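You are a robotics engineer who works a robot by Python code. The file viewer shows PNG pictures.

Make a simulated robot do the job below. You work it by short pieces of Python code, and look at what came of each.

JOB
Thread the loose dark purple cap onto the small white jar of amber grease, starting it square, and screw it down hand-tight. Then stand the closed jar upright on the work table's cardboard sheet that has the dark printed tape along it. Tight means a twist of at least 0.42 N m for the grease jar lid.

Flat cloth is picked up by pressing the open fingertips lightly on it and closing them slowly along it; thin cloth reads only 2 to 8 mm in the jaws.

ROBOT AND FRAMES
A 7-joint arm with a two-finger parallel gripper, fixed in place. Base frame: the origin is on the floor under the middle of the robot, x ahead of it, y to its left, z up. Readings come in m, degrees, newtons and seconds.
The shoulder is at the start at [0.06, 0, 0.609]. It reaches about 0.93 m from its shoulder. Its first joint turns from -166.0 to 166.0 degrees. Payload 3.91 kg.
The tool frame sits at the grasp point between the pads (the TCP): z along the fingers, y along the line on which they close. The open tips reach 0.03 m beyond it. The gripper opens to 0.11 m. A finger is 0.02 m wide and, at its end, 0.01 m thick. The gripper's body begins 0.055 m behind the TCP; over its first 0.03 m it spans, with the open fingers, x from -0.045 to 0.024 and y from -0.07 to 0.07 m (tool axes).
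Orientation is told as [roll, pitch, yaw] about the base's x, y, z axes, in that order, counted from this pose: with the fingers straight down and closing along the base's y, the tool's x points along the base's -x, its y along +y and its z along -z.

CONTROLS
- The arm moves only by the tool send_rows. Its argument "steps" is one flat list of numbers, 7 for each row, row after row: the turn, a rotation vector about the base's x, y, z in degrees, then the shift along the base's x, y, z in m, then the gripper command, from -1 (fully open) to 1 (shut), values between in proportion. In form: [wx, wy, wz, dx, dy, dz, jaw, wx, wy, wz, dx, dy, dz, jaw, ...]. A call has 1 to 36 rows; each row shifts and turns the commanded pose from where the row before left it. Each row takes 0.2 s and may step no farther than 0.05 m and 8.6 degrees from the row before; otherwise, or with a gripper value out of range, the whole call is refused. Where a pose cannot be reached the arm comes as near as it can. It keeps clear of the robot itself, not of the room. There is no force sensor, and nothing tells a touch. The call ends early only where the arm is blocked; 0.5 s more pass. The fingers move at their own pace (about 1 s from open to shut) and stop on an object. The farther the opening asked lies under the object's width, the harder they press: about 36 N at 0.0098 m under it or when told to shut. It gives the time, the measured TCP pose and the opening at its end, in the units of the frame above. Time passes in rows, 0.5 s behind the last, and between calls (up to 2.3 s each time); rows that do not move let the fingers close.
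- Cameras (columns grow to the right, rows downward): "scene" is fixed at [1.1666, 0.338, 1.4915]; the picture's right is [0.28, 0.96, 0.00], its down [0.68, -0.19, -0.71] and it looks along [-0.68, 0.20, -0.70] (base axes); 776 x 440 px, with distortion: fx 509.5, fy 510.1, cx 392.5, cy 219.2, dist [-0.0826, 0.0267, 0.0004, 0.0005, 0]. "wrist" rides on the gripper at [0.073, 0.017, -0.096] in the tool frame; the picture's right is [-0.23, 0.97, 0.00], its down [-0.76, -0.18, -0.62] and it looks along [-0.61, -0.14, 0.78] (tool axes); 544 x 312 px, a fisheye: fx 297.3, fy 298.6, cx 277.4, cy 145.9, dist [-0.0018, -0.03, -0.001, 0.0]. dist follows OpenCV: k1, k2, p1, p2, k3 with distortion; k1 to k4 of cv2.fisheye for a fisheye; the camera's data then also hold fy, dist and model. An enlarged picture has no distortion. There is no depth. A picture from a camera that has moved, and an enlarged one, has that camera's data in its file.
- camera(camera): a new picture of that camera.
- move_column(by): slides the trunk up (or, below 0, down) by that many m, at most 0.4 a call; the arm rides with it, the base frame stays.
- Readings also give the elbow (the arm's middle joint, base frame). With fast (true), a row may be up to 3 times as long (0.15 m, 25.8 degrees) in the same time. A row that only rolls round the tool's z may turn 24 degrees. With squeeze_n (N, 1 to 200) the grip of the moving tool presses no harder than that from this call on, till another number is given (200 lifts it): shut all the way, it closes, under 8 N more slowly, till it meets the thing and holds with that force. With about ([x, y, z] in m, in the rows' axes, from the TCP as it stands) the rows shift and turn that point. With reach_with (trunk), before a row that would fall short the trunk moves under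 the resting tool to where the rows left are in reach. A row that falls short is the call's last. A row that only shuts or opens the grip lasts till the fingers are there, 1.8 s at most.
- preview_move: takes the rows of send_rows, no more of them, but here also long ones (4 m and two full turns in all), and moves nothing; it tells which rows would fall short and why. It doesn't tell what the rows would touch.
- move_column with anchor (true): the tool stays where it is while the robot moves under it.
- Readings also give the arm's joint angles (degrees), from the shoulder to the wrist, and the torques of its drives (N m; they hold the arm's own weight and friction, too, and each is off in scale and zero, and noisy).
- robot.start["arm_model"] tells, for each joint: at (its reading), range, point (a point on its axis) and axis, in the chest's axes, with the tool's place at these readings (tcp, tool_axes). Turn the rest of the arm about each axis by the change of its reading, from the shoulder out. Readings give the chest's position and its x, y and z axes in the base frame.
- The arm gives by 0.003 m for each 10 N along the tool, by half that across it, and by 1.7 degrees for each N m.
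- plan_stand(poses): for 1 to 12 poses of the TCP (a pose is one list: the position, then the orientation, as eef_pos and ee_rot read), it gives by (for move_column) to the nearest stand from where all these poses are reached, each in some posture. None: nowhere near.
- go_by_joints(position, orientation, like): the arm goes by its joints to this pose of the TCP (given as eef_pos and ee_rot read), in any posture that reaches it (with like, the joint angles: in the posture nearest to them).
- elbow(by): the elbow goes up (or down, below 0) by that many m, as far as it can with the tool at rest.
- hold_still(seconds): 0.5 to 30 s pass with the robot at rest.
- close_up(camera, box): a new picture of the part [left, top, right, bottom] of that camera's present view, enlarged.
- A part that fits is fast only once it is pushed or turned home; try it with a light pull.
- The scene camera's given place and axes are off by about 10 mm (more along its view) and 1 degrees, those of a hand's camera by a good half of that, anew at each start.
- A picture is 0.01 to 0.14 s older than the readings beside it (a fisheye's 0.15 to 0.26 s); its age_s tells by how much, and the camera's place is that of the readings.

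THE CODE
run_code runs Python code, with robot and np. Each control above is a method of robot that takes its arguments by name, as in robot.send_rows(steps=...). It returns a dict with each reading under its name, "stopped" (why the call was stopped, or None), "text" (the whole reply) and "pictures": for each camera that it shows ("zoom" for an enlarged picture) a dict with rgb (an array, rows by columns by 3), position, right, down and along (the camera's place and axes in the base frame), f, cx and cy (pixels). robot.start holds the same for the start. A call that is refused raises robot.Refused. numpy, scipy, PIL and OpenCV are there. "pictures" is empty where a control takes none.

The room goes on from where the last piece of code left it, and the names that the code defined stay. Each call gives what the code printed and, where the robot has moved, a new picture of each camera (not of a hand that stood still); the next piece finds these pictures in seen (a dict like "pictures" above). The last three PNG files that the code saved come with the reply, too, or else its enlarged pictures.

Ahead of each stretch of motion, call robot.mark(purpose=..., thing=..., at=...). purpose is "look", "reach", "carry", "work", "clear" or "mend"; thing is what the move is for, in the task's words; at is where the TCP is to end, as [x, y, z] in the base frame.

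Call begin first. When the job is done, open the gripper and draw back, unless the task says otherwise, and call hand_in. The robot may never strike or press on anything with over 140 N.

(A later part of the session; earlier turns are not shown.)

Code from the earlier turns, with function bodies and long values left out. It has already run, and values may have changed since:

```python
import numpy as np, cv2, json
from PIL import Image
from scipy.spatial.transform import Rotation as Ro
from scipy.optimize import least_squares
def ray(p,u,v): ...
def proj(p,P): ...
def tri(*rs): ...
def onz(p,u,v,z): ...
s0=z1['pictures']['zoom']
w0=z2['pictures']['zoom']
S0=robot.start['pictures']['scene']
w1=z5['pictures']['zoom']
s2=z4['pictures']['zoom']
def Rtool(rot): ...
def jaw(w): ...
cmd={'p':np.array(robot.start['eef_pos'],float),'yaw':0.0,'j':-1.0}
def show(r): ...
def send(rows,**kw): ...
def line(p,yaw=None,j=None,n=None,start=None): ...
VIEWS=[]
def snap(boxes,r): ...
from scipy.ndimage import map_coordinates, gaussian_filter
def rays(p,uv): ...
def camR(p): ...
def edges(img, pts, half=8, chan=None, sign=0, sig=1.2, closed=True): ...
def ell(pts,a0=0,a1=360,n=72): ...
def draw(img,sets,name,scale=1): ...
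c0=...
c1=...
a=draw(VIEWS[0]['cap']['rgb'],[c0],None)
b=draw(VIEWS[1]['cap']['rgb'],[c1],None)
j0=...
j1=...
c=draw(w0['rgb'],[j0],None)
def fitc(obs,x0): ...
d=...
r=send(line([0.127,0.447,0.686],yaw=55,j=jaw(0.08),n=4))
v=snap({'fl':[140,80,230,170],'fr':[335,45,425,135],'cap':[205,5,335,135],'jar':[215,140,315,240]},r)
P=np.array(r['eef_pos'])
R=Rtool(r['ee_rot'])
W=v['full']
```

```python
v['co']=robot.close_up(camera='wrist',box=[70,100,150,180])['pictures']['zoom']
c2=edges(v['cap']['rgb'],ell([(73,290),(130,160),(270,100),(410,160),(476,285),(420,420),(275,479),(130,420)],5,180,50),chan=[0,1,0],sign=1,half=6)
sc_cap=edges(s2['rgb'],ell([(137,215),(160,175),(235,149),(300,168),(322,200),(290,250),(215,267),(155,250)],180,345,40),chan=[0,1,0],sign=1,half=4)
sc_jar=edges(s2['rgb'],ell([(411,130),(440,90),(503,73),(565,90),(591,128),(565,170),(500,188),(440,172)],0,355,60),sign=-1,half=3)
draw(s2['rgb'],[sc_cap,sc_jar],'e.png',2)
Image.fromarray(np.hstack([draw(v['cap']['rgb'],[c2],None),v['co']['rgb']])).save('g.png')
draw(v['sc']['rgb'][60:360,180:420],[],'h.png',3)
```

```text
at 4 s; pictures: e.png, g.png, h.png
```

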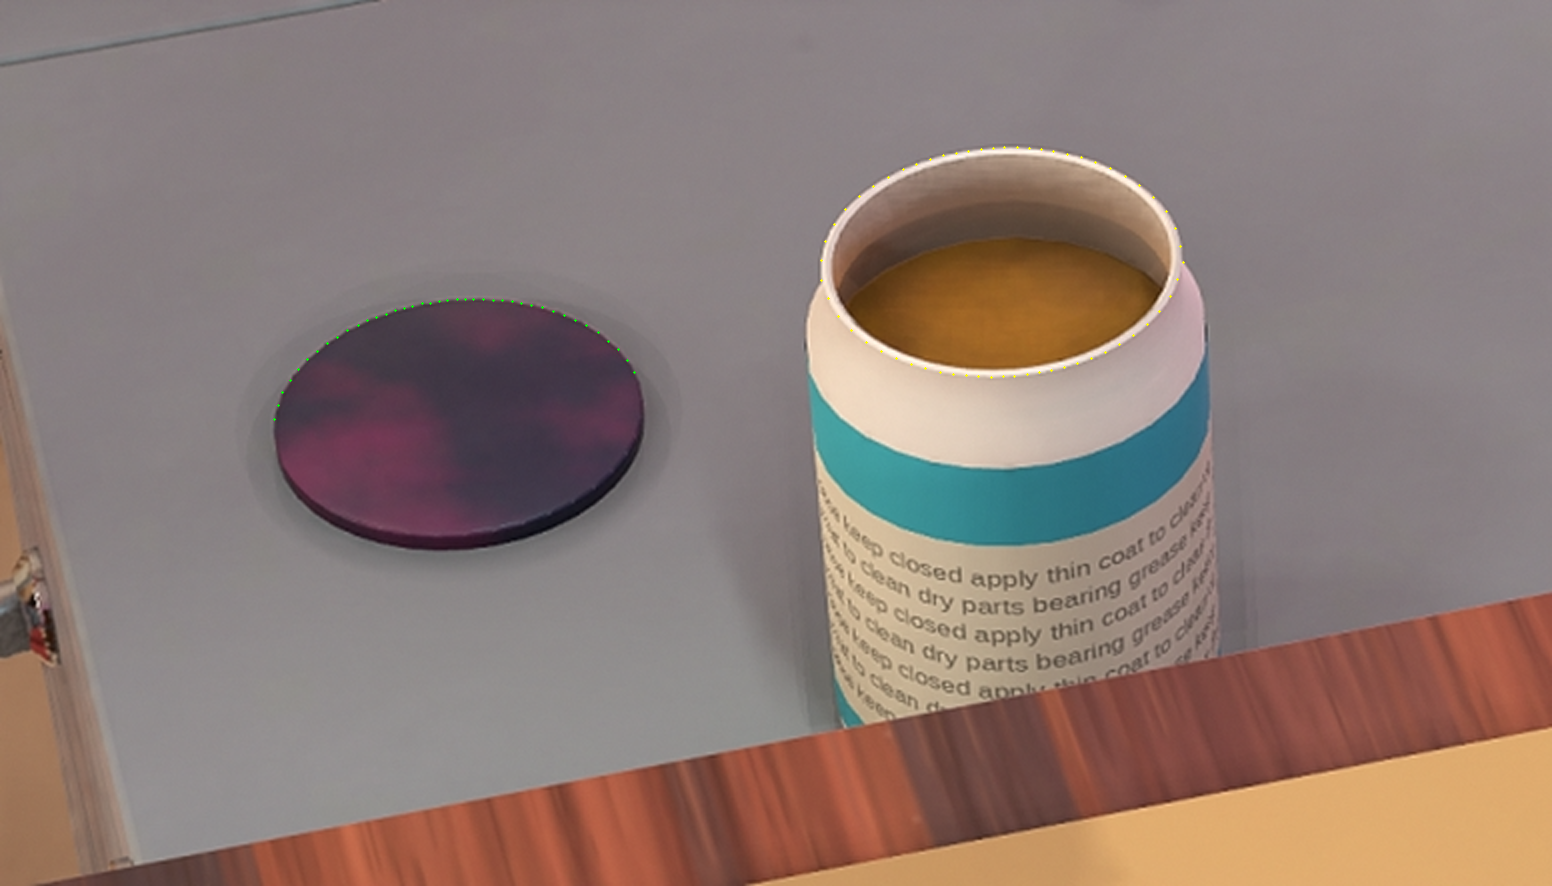

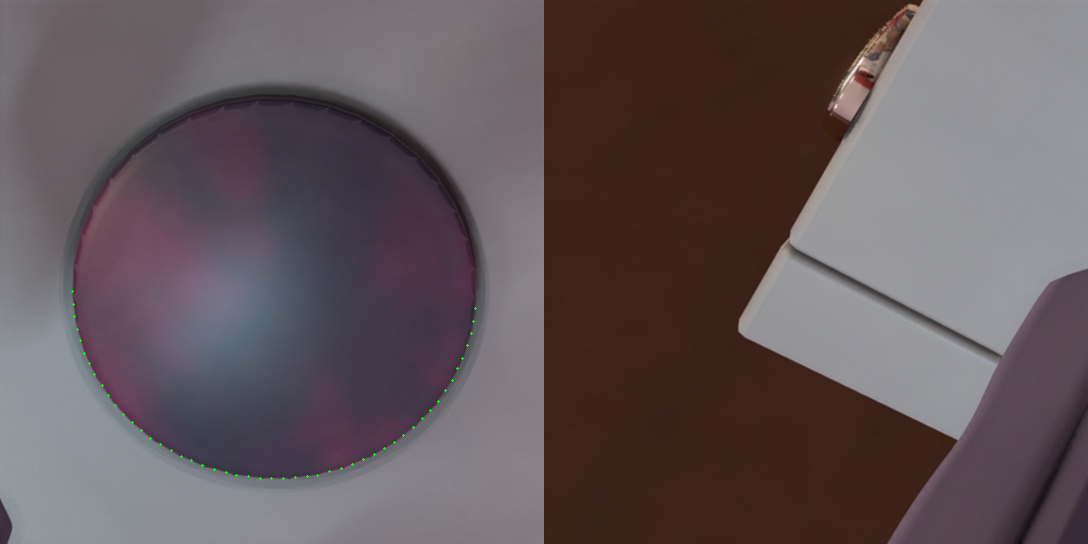

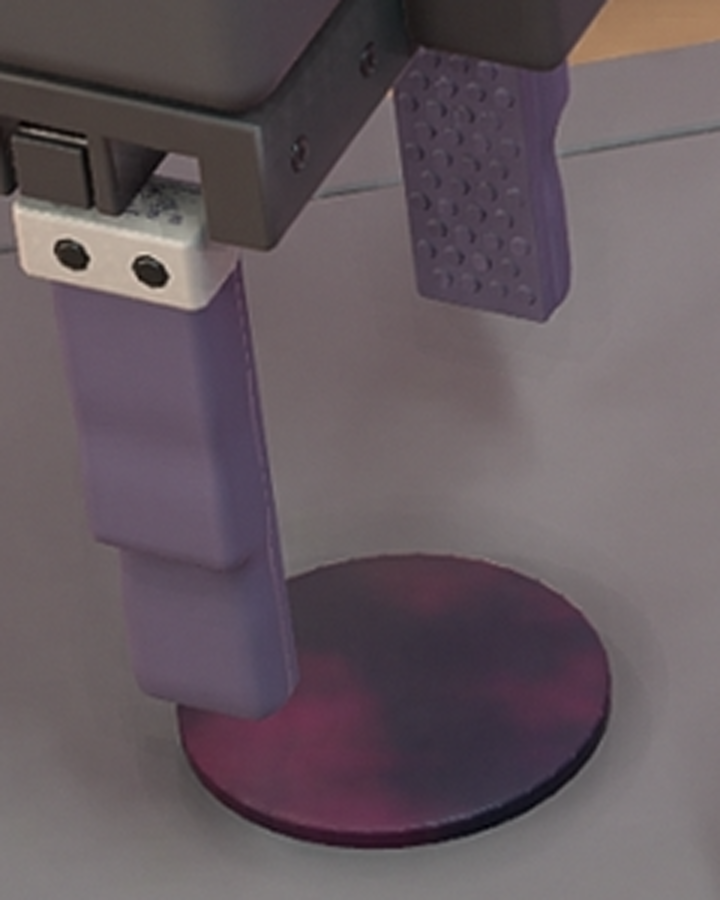

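```python
def ortho(M):
    U,_,Vt=np.linalg.svd(M);return U@Vt
Rc0=ortho(sum(Rtool(V['r']['ee_rot']).T@camR(V['full']) for V in VIEWS))
tc0=np.array([0.0726,0.017,-0.096])
RS0=ortho(camR(S0));tS0=S0['position']
rv=lambda x:Ro.from_rotvec(x).as_matrix()
def toolmeas(V):
    Ra=Rtool(V['r']['ee_rot']);Rb=ortho(camR(V['full']))@Rc0.T
    Rm=ortho(Ra+Rb);pa=np.array(V['r']['eef_pos']);pb=V['full']['position']-Rm@tc0
    return pa,pb,Rm
for V in VIEWS: print(V['cmd'],*toolmeas(V)[:2])
# observations
OB={'fing':[],'circ':[],'pt':[],'sfing':[]}
for i,(a,b,c,d) in enumerate([((270,123),(360,286),(127,168),(125,347)),((283,130),(372,298),(126,173),(130,362)),((304,137),(389,313),(122,151),(134,349))]):
    V=VIEWS[i]
    OB['fing']+=[(i,1,-1,rays(V['fl'],a)[0]),(i,-1,-1,rays(V['fl'],b)[0]),(i,1,1,rays(V['fr'],c)[0]),(i,-1,1,rays(V['fr'],d)[0])]
OB['circ']=[(0,'cap',rays(VIEWS[0]['cap'],c0)),(1,'cap',rays(VIEWS[1]['cap'],c1)),(2,'cap',rays(VIEWS[2]['cap'],c2)),('S','cap',rays(s2,sc_cap)),
            (0,'jar',rays(w0,j0)),(1,'jar',rays(VIEWS[1]['jar'],j1)),('S','jar',rays(s2,sc_jar))]
OB['pt']=[(0,'g1',rays(w0,(54,434))[0]),(1,'g1',rays(VIEWS[1]['fl'],(369,272))[0]),(2,'g1',rays(VIEWS[2]['co'],(245,242))[0]),
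          (0,'k1',rays(w0,(61,463))[0]),(1,'k1',rays(VIEWS[1]['fl'],(358,353))[0]),(2,'k1',rays(VIEWS[2]['co'],(193,331))[0]),
          (0,'g2',rays(w1,(252,20))[0]),('S','g2',rays(s0,(83,153.5))[0])]
hp=lambda u,v_:((u+.5)/3-.5+180,(v_+.5)/3-.5+60)
OB['sfing']=[(2,1,1,rays(VIEWS[2]['sc'],hp(419,296))[0]),(2,-1,1,rays(VIEWS[2]['sc'],hp(546,323))[0]),(2,-1,-1,rays(VIEWS[2]['sc'],hp(298,686))[0])]
def BA(verbose=True):
    names={'wc':np.zeros(6),'sc':np.zeros(6),'fg':np.array([.01,.0005,.03]),'cap':np.array([.127,.447,.62,.0305]),'jar':np.array([.214,.522,.71,.027]),
           'g1':np.array([.25,.38]),'k1':np.array([.27,.38]),'g2':np.array([0,.38]),'zc':np.array([.615])}
    for i in range(len(VIEWS)): names['v%d'%i]=np.zeros(6)
    idx={};k=0
    for n_,a in names.items(): idx[n_]=slice(k,k+len(a));k+=len(a)
    x0=np.concatenate(list(names.values()))
    TM=[toolmeas(V) for V in VIEWS]
    def model(x):
        g={n_:x[s] for n_,s in idx.items()}
        Rc=rv(g['wc'][3:])@Rc0;tc=tc0+g['wc'][:3]
        T=[((pa+pb)/2+g['v%d'%i][:3],rv(g['v%d'%i][3:])@Rm) for i,(pa,pb,Rm) in enumerate(TM)]
        C={i:(p+R@tc,R@Rc) for i,(p,R) in enumerate(T)};C['S']=(tS0+g['sc'][:3],rv(g['sc'][3:])@RS0)
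        return g,Rc,tc,T,C
    def f(x,parts=False):
        g,Rc,tc,T,C=model(x);res={}
        res['prior']=np.r_[g['wc'][:3]/.004,g['wc'][3:]/np.radians(.5),g['sc'][:3]/.01,g['sc'][3:]/np.radians(.8),(g['fg']-[.01,.0005,.03])/[.0005,.0007,.0004]]
        res['pose']=np.concatenate([np.r_[g['v%d'%i][:3]/.0007,g['v%d'%i][3:]/np.radians(.12)] for i in range(len(VIEWS))])
        def pr(o,R,X,d,s): 
            c=R.T@(X-o);c/=np.linalg.norm(c);return (c-d)/s
        fp=lambda i,sx,sy:np.array([sx*g['fg'][0],sy*(VIEWS[i]['r']['width']/2+g['fg'][1]),g['fg'][2]])
        res['fing']=np.concatenate([pr(tc,Rc,fp(i,sx,sy),d,.0012) for i,sx,sy,d in OB['fing']])
        res['sfing']=np.concatenate([pr(*C['S'],T[i][0]+T[i][1]@fp(i,sx,sy),d,.0004) for i,sx,sy,d in OB['sfing']])
        res['pt']=np.concatenate([pr(*C[i],np.r_[g[n_],g['zc']],d,.0012 if i!='S' else .0006) for i,n_,d in OB['pt']])
        for m,(i,n_,d) in enumerate(OB['circ']):
            o,R=C[i];D=d@R.T;q=g[n_];X=o+D*((q[2]-o[2])/D[:,2])[:,None]
            res['c%s%s%d'%(i,n_,m)]=(np.hypot(X[:,0]-q[0],X[:,1]-q[1])-q[3])/(.0002*np.sqrt(len(d)/5))
        return res if parts else np.concatenate(list(res.values()))
    s=least_squares(f,x0,x_scale=1e-3,loss='soft_l1',f_scale=2)
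    cov=np.linalg.pinv(s.jac.T@s.jac);sd=np.sqrt(np.diag(cov))
    if verbose:
        for n_,sl in idx.items(): print(n_,s.x[sl].round(4),'+-',sd[sl].round(4))
        print({k:round(float(np.sqrt(np.mean(v_**2))),2) for k,v_ in f(s.x,True).items()})
    return model(s.x)
G,Rc,tc,T,C=BA()
```

```text
(array([0.0504, 0.4036, 0.9355]), 0.0) [0.0504 0.4036 0.9355] [0.05174998 0.40584469 0.93678164]
(array([0.112, 0.44 , 0.785]), np.float64(30.0)) [0.112  0.4411 0.7837] [0.11306595 0.44192586 0.7835094 ]
(array([0.127, 0.447, 0.686]), np.float64(55.0)) [0.1257 0.4487 0.6861] [0.1269807  0.4487017  0.68607682]
wc [-0.0061 -0.0001  0.003  -0.0053  0.0002  0.0011] +- [0.0006 0.0005 0.0008 0.0029 0.0034 0.0018]
sc [-0.0061 -0.0017 -0.0033 -0.0031 -0.0067 -0.0086] +- [0.0052 0.0045 0.0059 0.0041 0.0041 0.0042]
fg [0.0099 0.0008 0.03  ] +- [0.0001 0.0003 0.0004]
cap [0.1303 0.4491 0.6224 0.03  ] +- [0.0006 0.0006 0.0009 0.0002]
jar [0.2193 0.5232 0.7075 0.0271] +- [0.0008 0.0007 0.0008 0.0001]
g1 [0.2478 0.3819] +- [0.0014 0.0008]
k1 [0.2698 0.3819] +- [0.0015 0.0008]
g2 [0.0124 0.3826] +- [0.0008 0.0007]
zc [0.6193] +- [0.0015]
v0 [-0.0001  0.0004 -0.      0.0007  0.0005  0.0012] +- [0.0006 0.0006 0.0006 0.0018 0.0019 0.0018]
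v1 [ 0.0002 -0.0005  0.0002 -0.0007 -0.0005 -0.0007] +- [0.0005 0.0005 0.0005 0.0019 0.0019 0.0017]
v2 [-0.      0.0001 -0.0002  0.0007  0.0001  0.0001] +- [0.0006 0.0005 0.0006 0.002  0.0019 0.0018]
{'prior': 0.55, 'pose': 0.32, 'fing': 0.48, 'sfing': 0.57, 'pt': 0.24, 'c0cap0': 0.11, 'c1cap1': 0.07, 'c2cap2': 0.11, 'cScap3': 0.15, 'c0jar4': 0.28, 'c1jar5': 0.22, 'cSjar6': 0.1}
at 4 s; pictures: none, as the robot has not moved
```

```python
tgt=np.array([G['cap'][0],G['cap'][1],0.6488]);d=tgt-T[2][0];print(d)
robot.mark(purpose='reach',thing='dark purple cap',at=[float(x) for x in tgt])
rows=[[0,0,0,*(d*np.array([a,a,b])),jaw(w)] for a,b,w in[(.6,.4,.076),(.4,.33,.073),(0,.19,.072),(0,.08,.072)]]
r=send(rows)
v=snap({'fl':[145,80,235,170],'fr':[325,45,415,135],'cap':[185,20,375,210]},r)
v['sc']=robot.close_up(camera='scene',box=[290,150,360,200])['pictures']['zoom']
Image.fromarray(np.hstack([v['fl']['rgb'],v['fr']['rgb']])).save('f.png')
Image.fromarray(v['cap']['rgb']).save('g.png')
Image.fromarray(v['sc']['rgb']).save('h.png')
print(toolmeas(v)[:2])
```

```text
[ 0.00405085  0.00034439 -0.03712584]
cmd [0.1311 0.4473 0.6489] 55.0
{'stopped': None, 'clock': 4.9, 'eef_pos': [0.131, 0.4505, 0.6496], 'ee_rot': [0.0, -0.1, 54.9], 'width': 0.0729, 'joint angles': [-87.9, 13.1, -8.2, 101.4, 2.0, 65.3, 24.2], 'joint torques': [0.16, -14.51, -1.63, -5.9, 0.01, 0.2, 0.05], 'elbow': [0.0735, 0.1189, 0.963], 'chest position': [0.0003, 0.0027, 0.6079]}
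(array([0.131 , 0.4505, 0.6496]), array([0.13237296, 0.44971353, 0.65022639]))
at 5 s; pictures: scene, wrist, f.png, g.png, h.png
```

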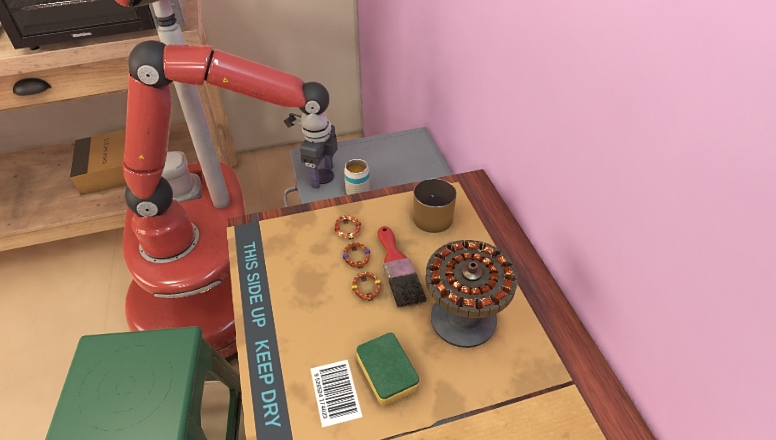

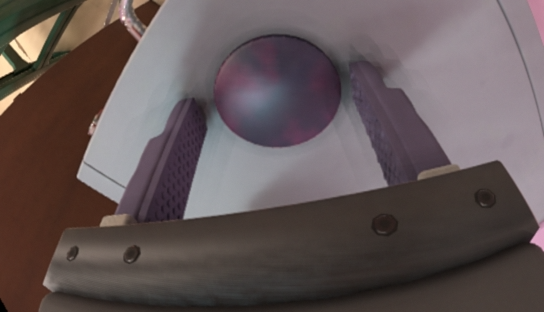

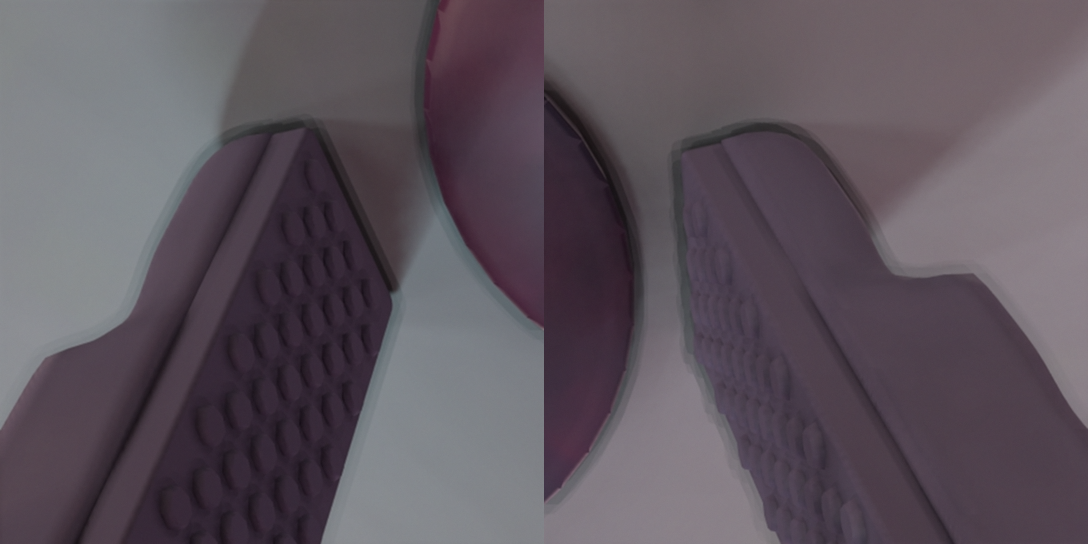

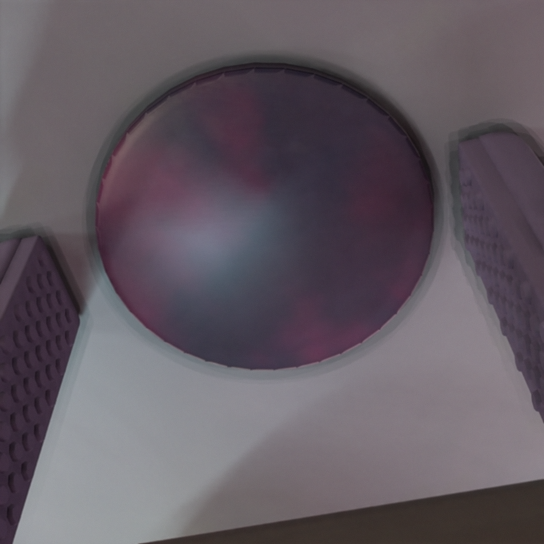

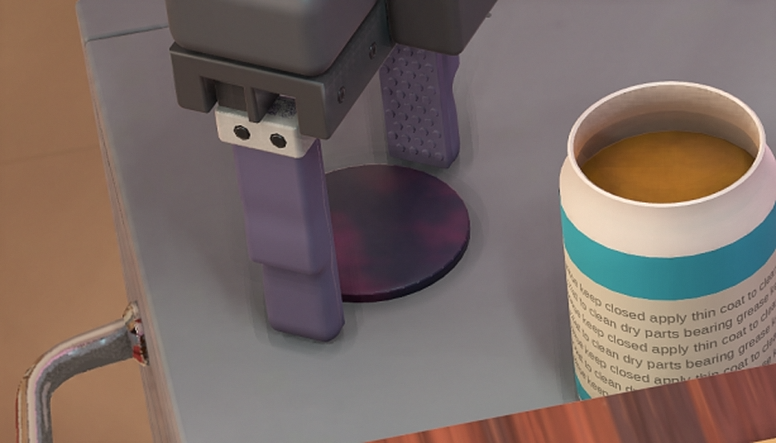

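```python
c3=edges(v['cap']['rgb'],ell([(96,215),(140,118),(260,66),(380,110),(434,210),(400,305),(270,369),(150,328)],5,175,50),chan=[0,1,0],sign=1,half=5)
draw(v['cap']['rgb'],[c3],'e.png')
OB['circ'].append((3,'cap',rays(v['cap'],c3)))
OB['fing']+=[(3,1,-1,rays(v['fl'],(306,126))[0]),(3,-1,-1,rays(v['fl'],(393,305))[0]),(3,1,1,rays(v['fr'],(137,151))[0])]
G,Rc,tc,T,C=BA()
print(T[3][0],'cap in tool',T[3][1].T@(G['cap'][:3]-T[3][0]))
```

```text
wc [-0.0058 -0.0003  0.0024 -0.0067  0.0006  0.0005] +- [0.0006 0.0005 0.0007 0.0027 0.0032 0.0017]
sc [-0.0046 -0.0018 -0.0024 -0.0026 -0.0065 -0.0086] +- [0.005  0.0044 0.0058 0.0041 0.0041 0.0042]
fg [0.0099 0.001  0.03  ] +- [0.0001 0.0002 0.0004]
cap [0.13   0.4497 0.6222 0.0301] +- [0.0005 0.0005 0.0009 0.0002]
jar [0.2192 0.5238 0.7075 0.0271] +- [0.0007 0.0006 0.0008 0.0001]
g1 [0.2476 0.3824] +- [0.0013 0.0007]
k1 [0.2696 0.3823] +- [0.0014 0.0007]
g2 [0.0119 0.383 ] +- [0.0007 0.0007]
zc [0.6192] +- [0.0014]
v0 [-0.0002  0.0004  0.0001  0.0007  0.0008  0.0009] +- [0.0006 0.0006 0.0006 0.0018 0.0019 0.0017]
v1 [ 0.0001 -0.0001  0.0001 -0.0004 -0.0005 -0.0007] +- [0.0005 0.0005 0.0005 0.0018 0.0019 0.0017]
v2 [-0.0003  0.0006 -0.0003  0.001   0.0003  0.0004] +- [0.0005 0.0005 0.0005 0.0021 0.0019 0.0018]
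v3 [ 0.0005 -0.0008  0.0002 -0.0003 -0.0001  0.    ] +- [0.0005 0.0006 0.0006 0.0021 0.0021 0.0021]
{'prior': 0.55, 'pose': 0.44, 'fing': 0.56, 'sfing': 0.54, 'pt': 0.25, 'c0cap0': 0.12, 'c1cap1': 0.07, 'c2cap2': 0.12, 'cScap3': 0.15, 'c0jar4': 0.28, 'c1jar5': 0.22, 'cSjar6': 0.1, 'c3cap7': 0.13}
[0.1322225  0.44926342 0.6501093 ] cap in tool [0.00101605 0.00205699 0.02791559]
at 5 s; pictures: e.png
```

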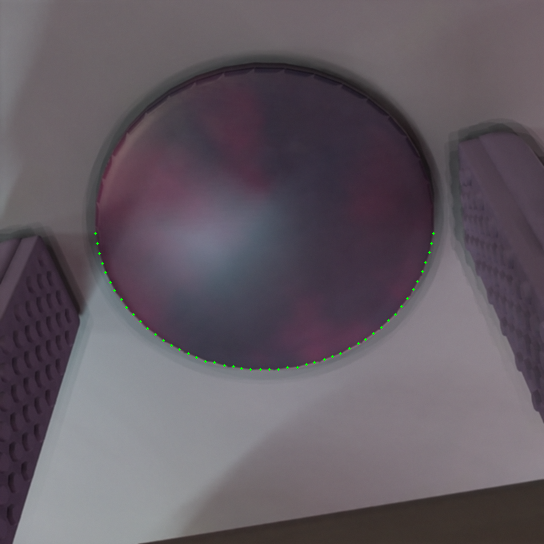

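```python
r=send([[0,0,0,-0.0018,0,0.0003,jaw(0.064)],[0,0,0,0,0,0,jaw(0.056)],[0,0,0,0,0,0,1]])
v=snap({'fl':[155,80,245,170],'fr':[315,45,405,135],'cap':[185,20,375,210]},r)
v['sc']=robot.close_up(camera='scene',box=[290,150,360,200])['pictures']['zoom']
Image.fromarray(np.hstack([v['fl']['rgb'],v['fr']['rgb']])).save('f.png')
Image.fromarray(v['cap']['rgb']).save('g.png')
Image.fromarray(v['sc']['rgb']).save('h.png')
print(toolmeas(v)[:2])
```

```text
cmd [0.1293 0.4473 0.6492] 55.0
{'stopped': None, 'clock': 5.8, 'eef_pos': [0.1288, 0.4488, 0.6514], 'ee_rot': [-0.2, 0.0, 55.0], 'width': 0.0576, 'joint angles': [-88.1, 13.1, -8.0, 101.4, 1.9, 65.5, 24.6], 'joint torques': [-0.08, -15.58, -1.56, -7.57, -0.01, 0.12, 0.07], 'elbow': [0.071, 0.1199, 0.9628], 'chest position': [0.0003, 0.0027, 0.6079]}
(array([0.1288, 0.4488, 0.6514]), array([0.13075435, 0.45017818, 0.65005181]))
at 6 s; pictures: scene, wrist, f.png, g.png, h.png
```

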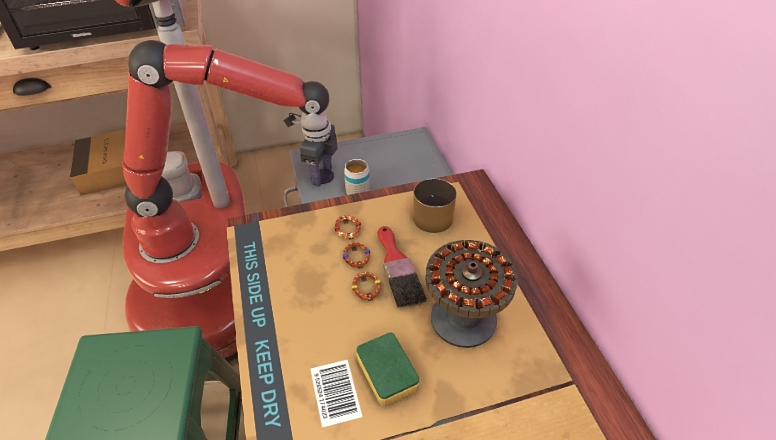

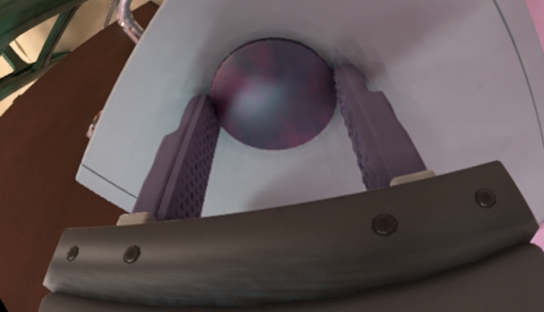

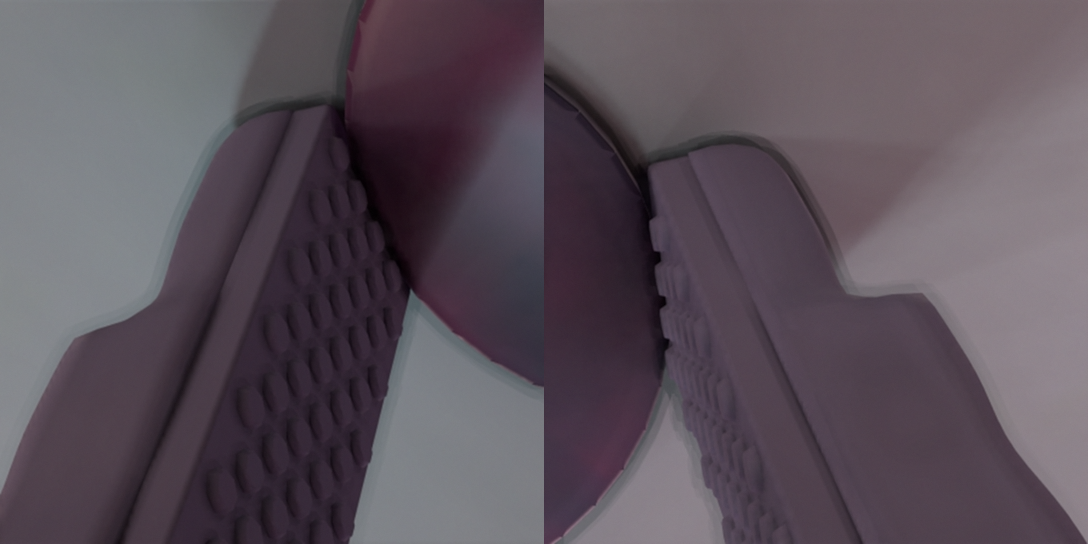

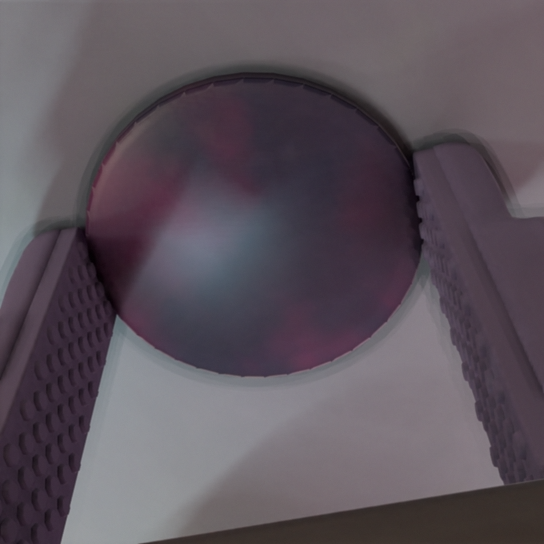

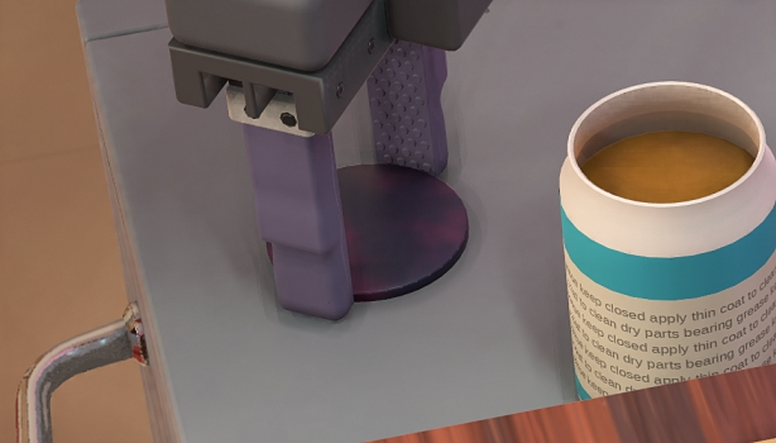

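```python
robot.mark(purpose='carry',thing='dark purple cap',at=[0.219,0.524,0.738])
p0=cmd['p'].copy()
zs=[.006,.018,.034,.052,.070,.086,.100,.111,.118,.122,.124]
fs=[0,0,0,0,0,0.01,.03,.07,.14,.23,.33]
yaws=np.cumsum([2,6,8.4,8.4,8.4,8.4,8.4,8.4,8.4,8.4,8.4])
dxy=np.array([0.2192-0.13,0.5238-0.4497])
pts=np.array([[0,0,0,0]]+[[y,*(dxy*f),z] for y,f,z in zip(yaws,fs,zs)])
rows=[[0,0,*d,1] for d in np.diff(pts,axis=0)]
r=send(rows)
v=snap({'cap':[185,20,375,210]},r)
v['sc']=robot.close_up(camera='scene',box=[290,110,400,200])['pictures']['zoom']
print(toolmeas(v)[:2],proj(v['full'],G['jar'][:3]))
```

```text
cmd [0.1587 0.4718 0.7732] 138.6
{'stopped': None, 'clock': 8.4, 'eef_pos': [0.1584, 0.4732, 0.7741], 'ee_rot': [0.2, 0.2, 138.6], 'width': 0.0576, 'joint angles': [-76.3, 15.1, 2.6, 77.8, -0.7, 87.1, -59.7], 'joint torques': [0.23, -17.1, -1.31, -7.71, -0.13, 0.04, 0.15], 'elbow': [0.0887, 0.1307, 0.9566], 'chest position': [0.0005, 0.0029, 0.6078]}
(array([0.1584, 0.4732, 0.7741]), array([0.15961925, 0.47568712, 0.77314732])) [[157.243208    85.54093904]]
at 8 s; pictures: scene, wrist, 046_zoom.png, 047_zoom.png
```

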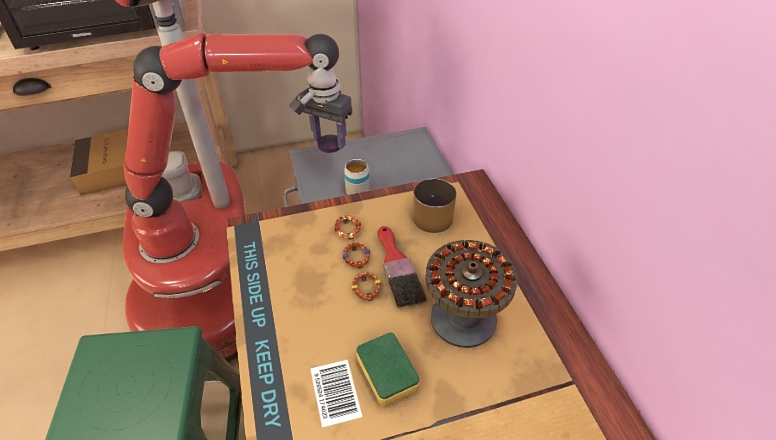

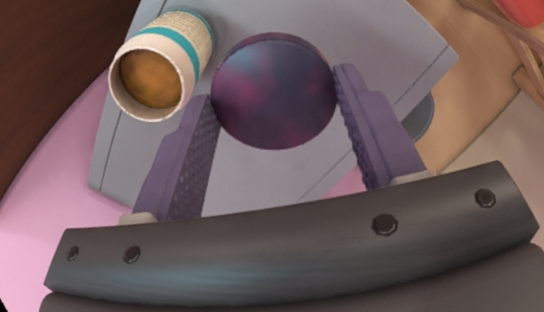

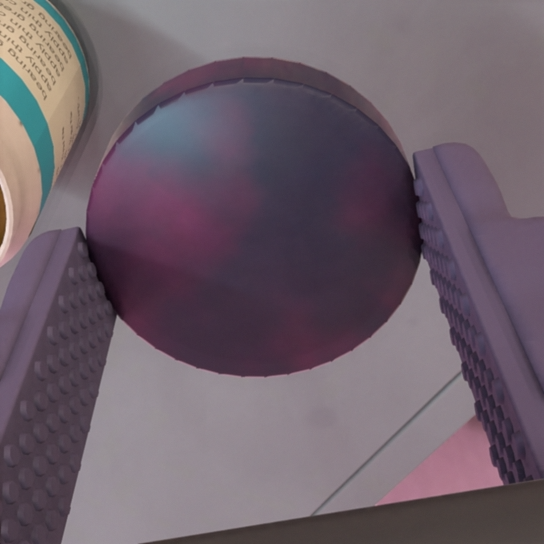

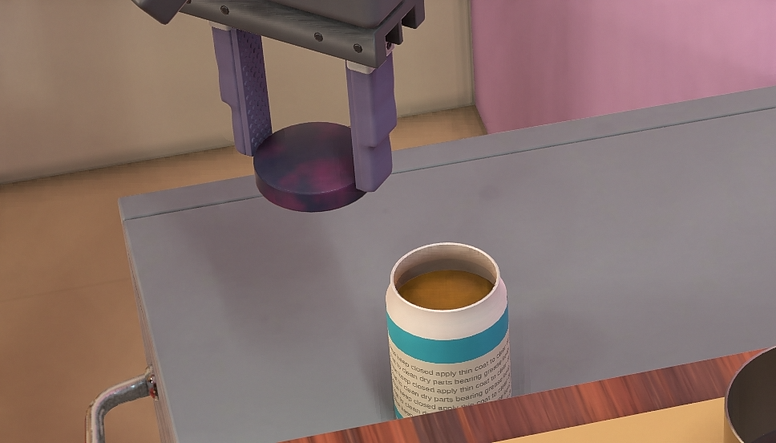

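```python
v['jar']=robot.close_up(camera='wrist',box=[95,0,225,130])['pictures']['zoom']
v['co']=robot.close_up(camera='wrist',box=[410,10,490,90])['pictures']['zoom']
v['sc2']=robot.close_up(camera='scene',box=[305,118,360,160])['pictures']['zoom']
def circ(q,n=72,a0=0,a1=360):
    t=np.radians(np.linspace(a0,a1,n));return np.c_[q[0]+q[3]*np.cos(t),q[1]+q[3]*np.sin(t),np.full(n,q[2])]
def calcam(p,o,R):
    q=dict(p);q['position']=o;q['right'],q['down'],q['along']=R.T;return q
G,Rc,tc,T,C=BA(False)
pj=proj(calcam(v['jar'],*C[5]),circ(G['jar']))
j5=edges(v['jar']['rgb'],pj,half=7,sign=-1)
Image.fromarray(np.hstack([draw(v['jar']['rgb'],[pj,j5],None),v['co']['rgb']])).save('e.png')
draw(v['sc2']['rgb'],[],'h.png')
draw(v['cap']['rgb'],[],'g.png',2)
```

```text
at 8 s; pictures: e.png, h.png, g.png
```

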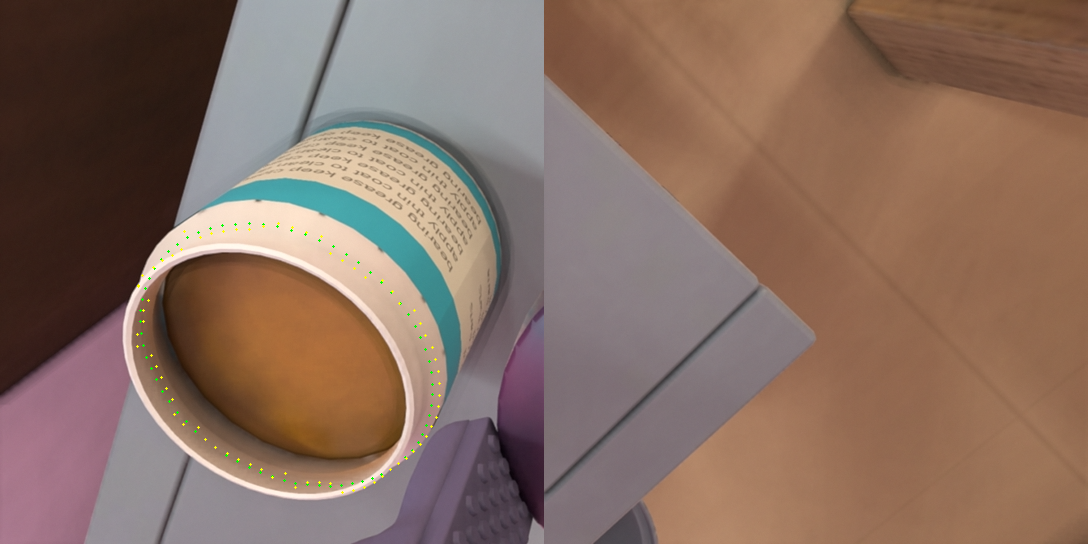

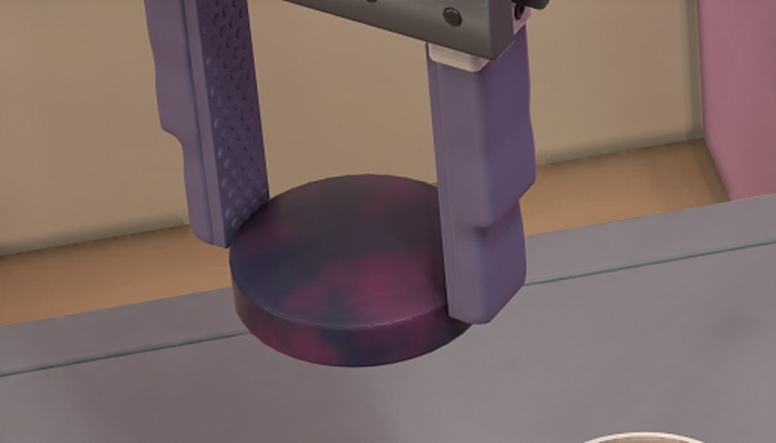

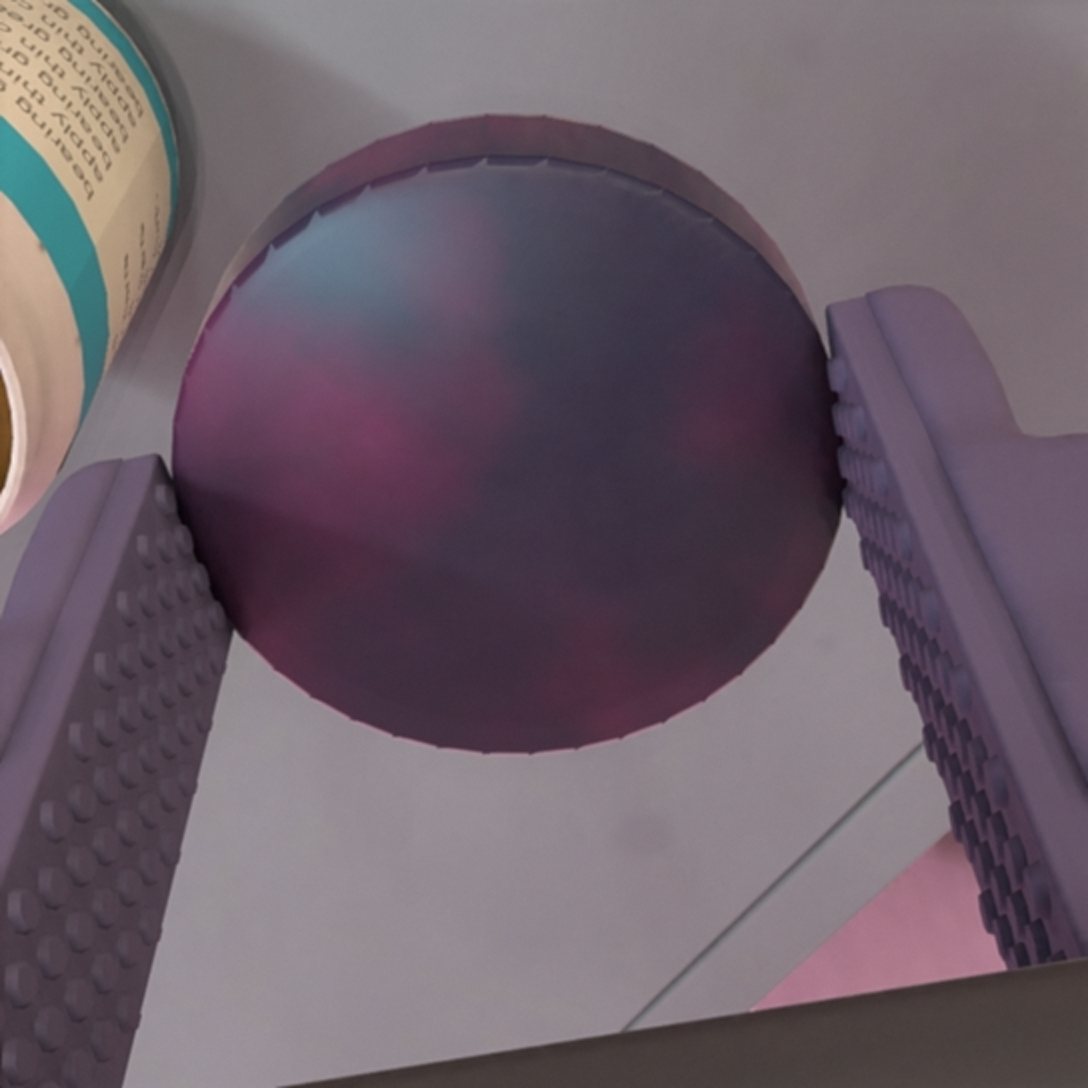

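```python
j5=edges(v['jar']['rgb'],ell([(123,335),(145,278),(230,244),(320,268),(390,340),(415,410),(390,470),(305,499),(210,470),(150,410)],0,355,60),half=3,sign=-1)
OB['circ'].append((5,'jar',rays(v['jar'],j5)))
OB['pt'].append((5,'g2',rays(v['co'],(217,283))[0]))
hq=lambda u,v_:((u+.5)/2-.5,(v_+.5)/2-.5)
OB['sfing']+=[(5,-1,1,rays(v['sc2'],(272,209))[0])][:0]
G,Rc,tc,T,C=BA()
pj=proj(calcam(v['jar'],*C[5]),circ(G['jar']))
draw(v['jar']['rgb'],[pj,j5],'e.png',2)
# cap in the hand
ct=edges(v['cap']['rgb'],ell([(87,225),(118,142),(255,78),(370,118),(420,210),(390,310),(260,376),(140,332)],30,145,40),chan=[0,1,0],sign=1,half=5)
cb=edges(v['cap']['rgb'],ell([(105,160),(140,104),(200,66),(255,57),(320,70),(380,112),(410,160),(260,340),(110,250),(400,260)],205,330,40),chan=[0,1,0],sign=1,half=6)
cn=edges(v['cap']['rgb'],ell([(87,225),(118,142),(255,78),(370,118),(420,210),(390,310),(260,376),(140,332)],215,320,40),chan=[1,0,0],sign=1,half=5)
draw(v['cap']['rgb'],[ct,cb,cn],'g.png',2)
```

```text
wc [-0.0049 -0.0001  0.0028 -0.0057 -0.0068  0.0009] +- [0.0006 0.0004 0.0007 0.0022 0.0033 0.0015]
sc [-0.0031  0.002   0.0027  0.0014 -0.0101 -0.0019] +- [0.005  0.0043 0.0056 0.0037 0.0039 0.0042]
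fg [0.01   0.0011 0.03  ] +- [0.0001 0.0002 0.0004]
cap [0.1313 0.4504 0.6217 0.0302] +- [0.0006 0.0005 0.0008 0.0002]
jar [0.2199 0.5249 0.7081 0.0271] +- [0.0007 0.0006 0.0008 0.0001]
g1 [0.2512 0.3827] +- [0.0012 0.0007]
k1 [0.2737 0.3826] +- [0.0014 0.0007]
g2 [0.0134 0.3821] +- [0.0008 0.0008]
zc [0.6171] +- [0.0013]
v0 [-0.0005  0.0009  0.0002  0.0007  0.0027  0.0041] +- [0.0007 0.0007 0.0006 0.0018 0.0023 0.0022]
v1 [ 0.      0.0001  0.0005 -0.001  -0.0008  0.0011] +- [0.0005 0.0005 0.0005 0.0019 0.0019 0.0018]
v2 [ 0.0006  0.0009 -0.0005  0.0013  0.      0.001 ] +- [0.0005 0.0005 0.0005 0.0021 0.0019 0.0018]
v3 [ 0.0014 -0.0006  0.0005 -0.0002 -0.0003  0.    ] +- [0.0006 0.0005 0.0006 0.0021 0.0021 0.0021]
v4 [0. 0. 0. 0. 0. 0.] +- [0.0007 0.0007 0.0007 0.0021 0.0021 0.0021]
v5 [-0.0017 -0.0021 -0.0008  0.0003  0.0025 -0.0226] +- [0.0007 0.0006 0.0005 0.002  0.0025 0.0046]
{'prior': 0.54, 'pose': 2.05, 'fing': 0.57, 'sfing': 0.48, 'pt': 0.6, 'c0cap0': 0.13, 'c1cap1': 0.07, 'c2cap2': 0.1, 'cScap3': 0.15, 'c0jar4': 0.33, 'c1jar5': 0.26, 'cSjar6': 0.12, 'c3cap7': 0.12, 'c5jar8': 0.18}
at 8 s; pictures: e.png, g.png
```

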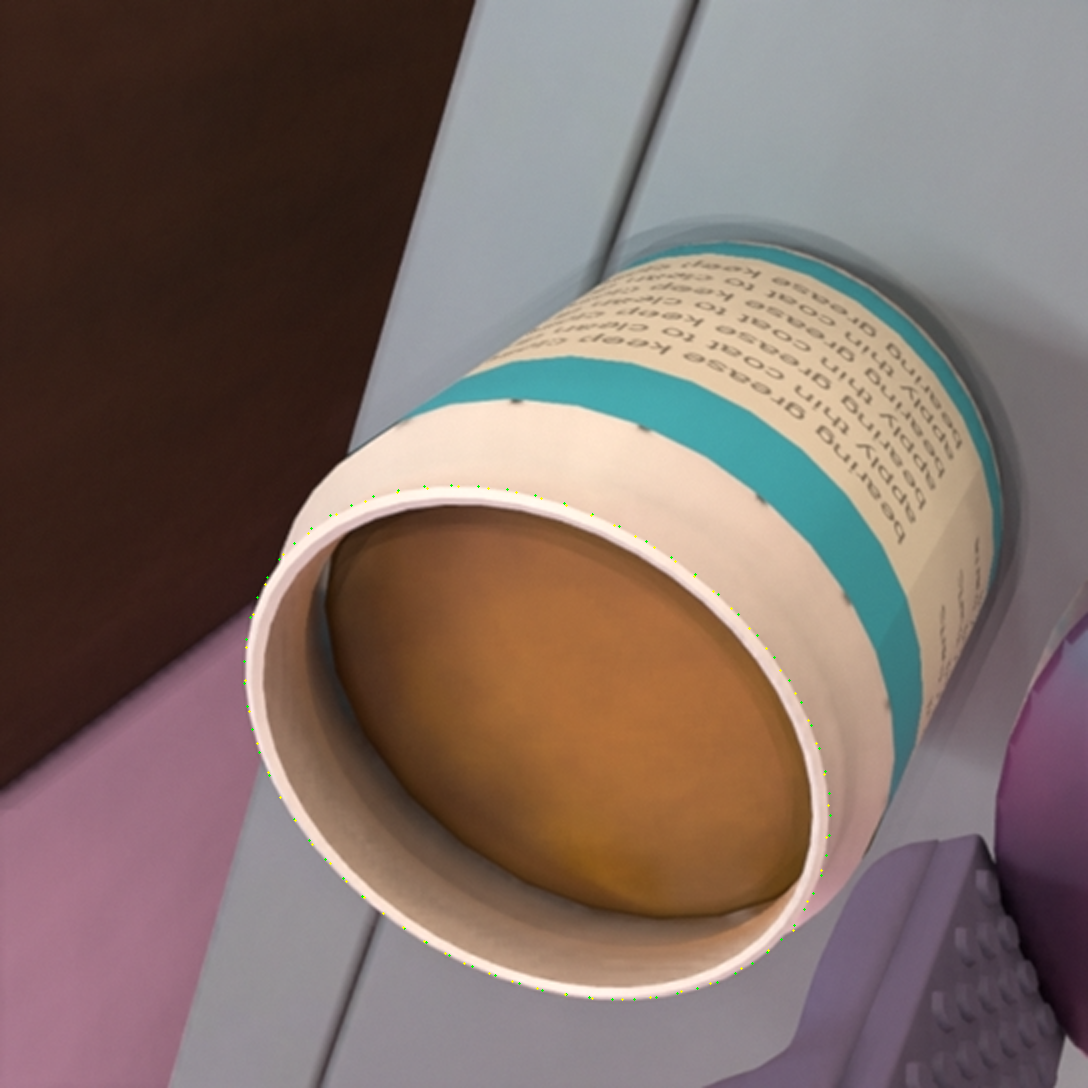

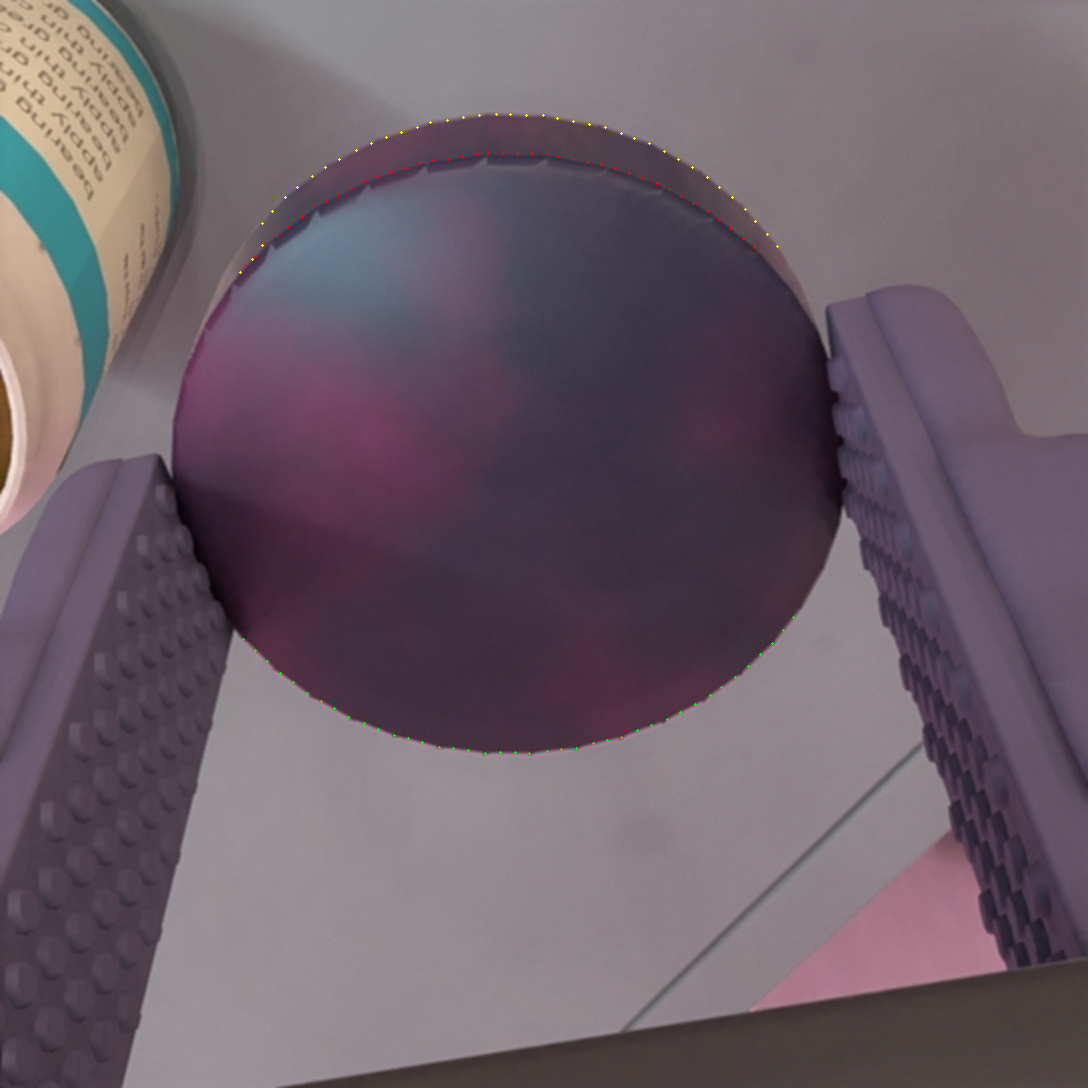

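```python
q=robot.camera(camera='wrist');print({k:v_ for k,v_ in q.items() if k!='pictures'});qq=q['pictures']['wrist']
print(qq['age_s'],v['full']['age_s'],qq['position'],v['full']['position'],np.abs(qq['rgb'].astype(int)-v['full']['rgb']).mean())
z=robot.close_up(camera='wrist',box=[185,20,375,210])['pictures']['zoom']
print(np.abs(z['rgb'].astype(int)-v['cap']['rgb']).mean(),np.abs(z['rgb'].astype(int)-v['cap']['rgb']).max())
def fitcap(obs,Rc,tc,x0=(0,0,.028,0,0,.011),rad=.0301,fixtilt=False):
    def f(x):
        n=np.array([x[3],x[4],1.]);n/=np.linalg.norm(n);res=[]
        for d,lev in obs:
            c=x[:3]+n*x[5]*lev;D=d@Rc.T;X=tc+D*(((c-tc)@n)/(D@n))[:,None]
            res.append((np.linalg.norm(X-c,axis=1)-rad)*1000)
        res.append(np.array([x[3],x[4]])*(1000 if fixtilt else 3))
        return np.concatenate(res)
    s=least_squares(f,x0,loss='soft_l1',f_scale=.1,x_scale=1e-3);return s.x.round(4),np.std(s.fun).round(3)
ob=[(rays(v['cap'],ct),0),(rays(v['cap'],cn),0),(rays(v['cap'],cb[5:]),1)]
print(fitcap(ob,Rc,tc),fitcap(ob,Rc,tc,fixtilt=True))
```

```text
{'stopped': None, 'text': 'taken', 'taken': ''}
0.198 0.198 [0.2028 0.4153 0.8694] [0.2028 0.4153 0.8694] 9.2675260809452
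10.837859086649365 26
(array([-0.0002,  0.0001,  0.0277, -0.0071, -0.0029,  0.0099]), np.float64(0.058)) (array([-0.    ,  0.0002,  0.0273, -0.    , -0.    ,  0.0096]), np.float64(0.065))
at 8 s; pictures: 053_zoom.png
```

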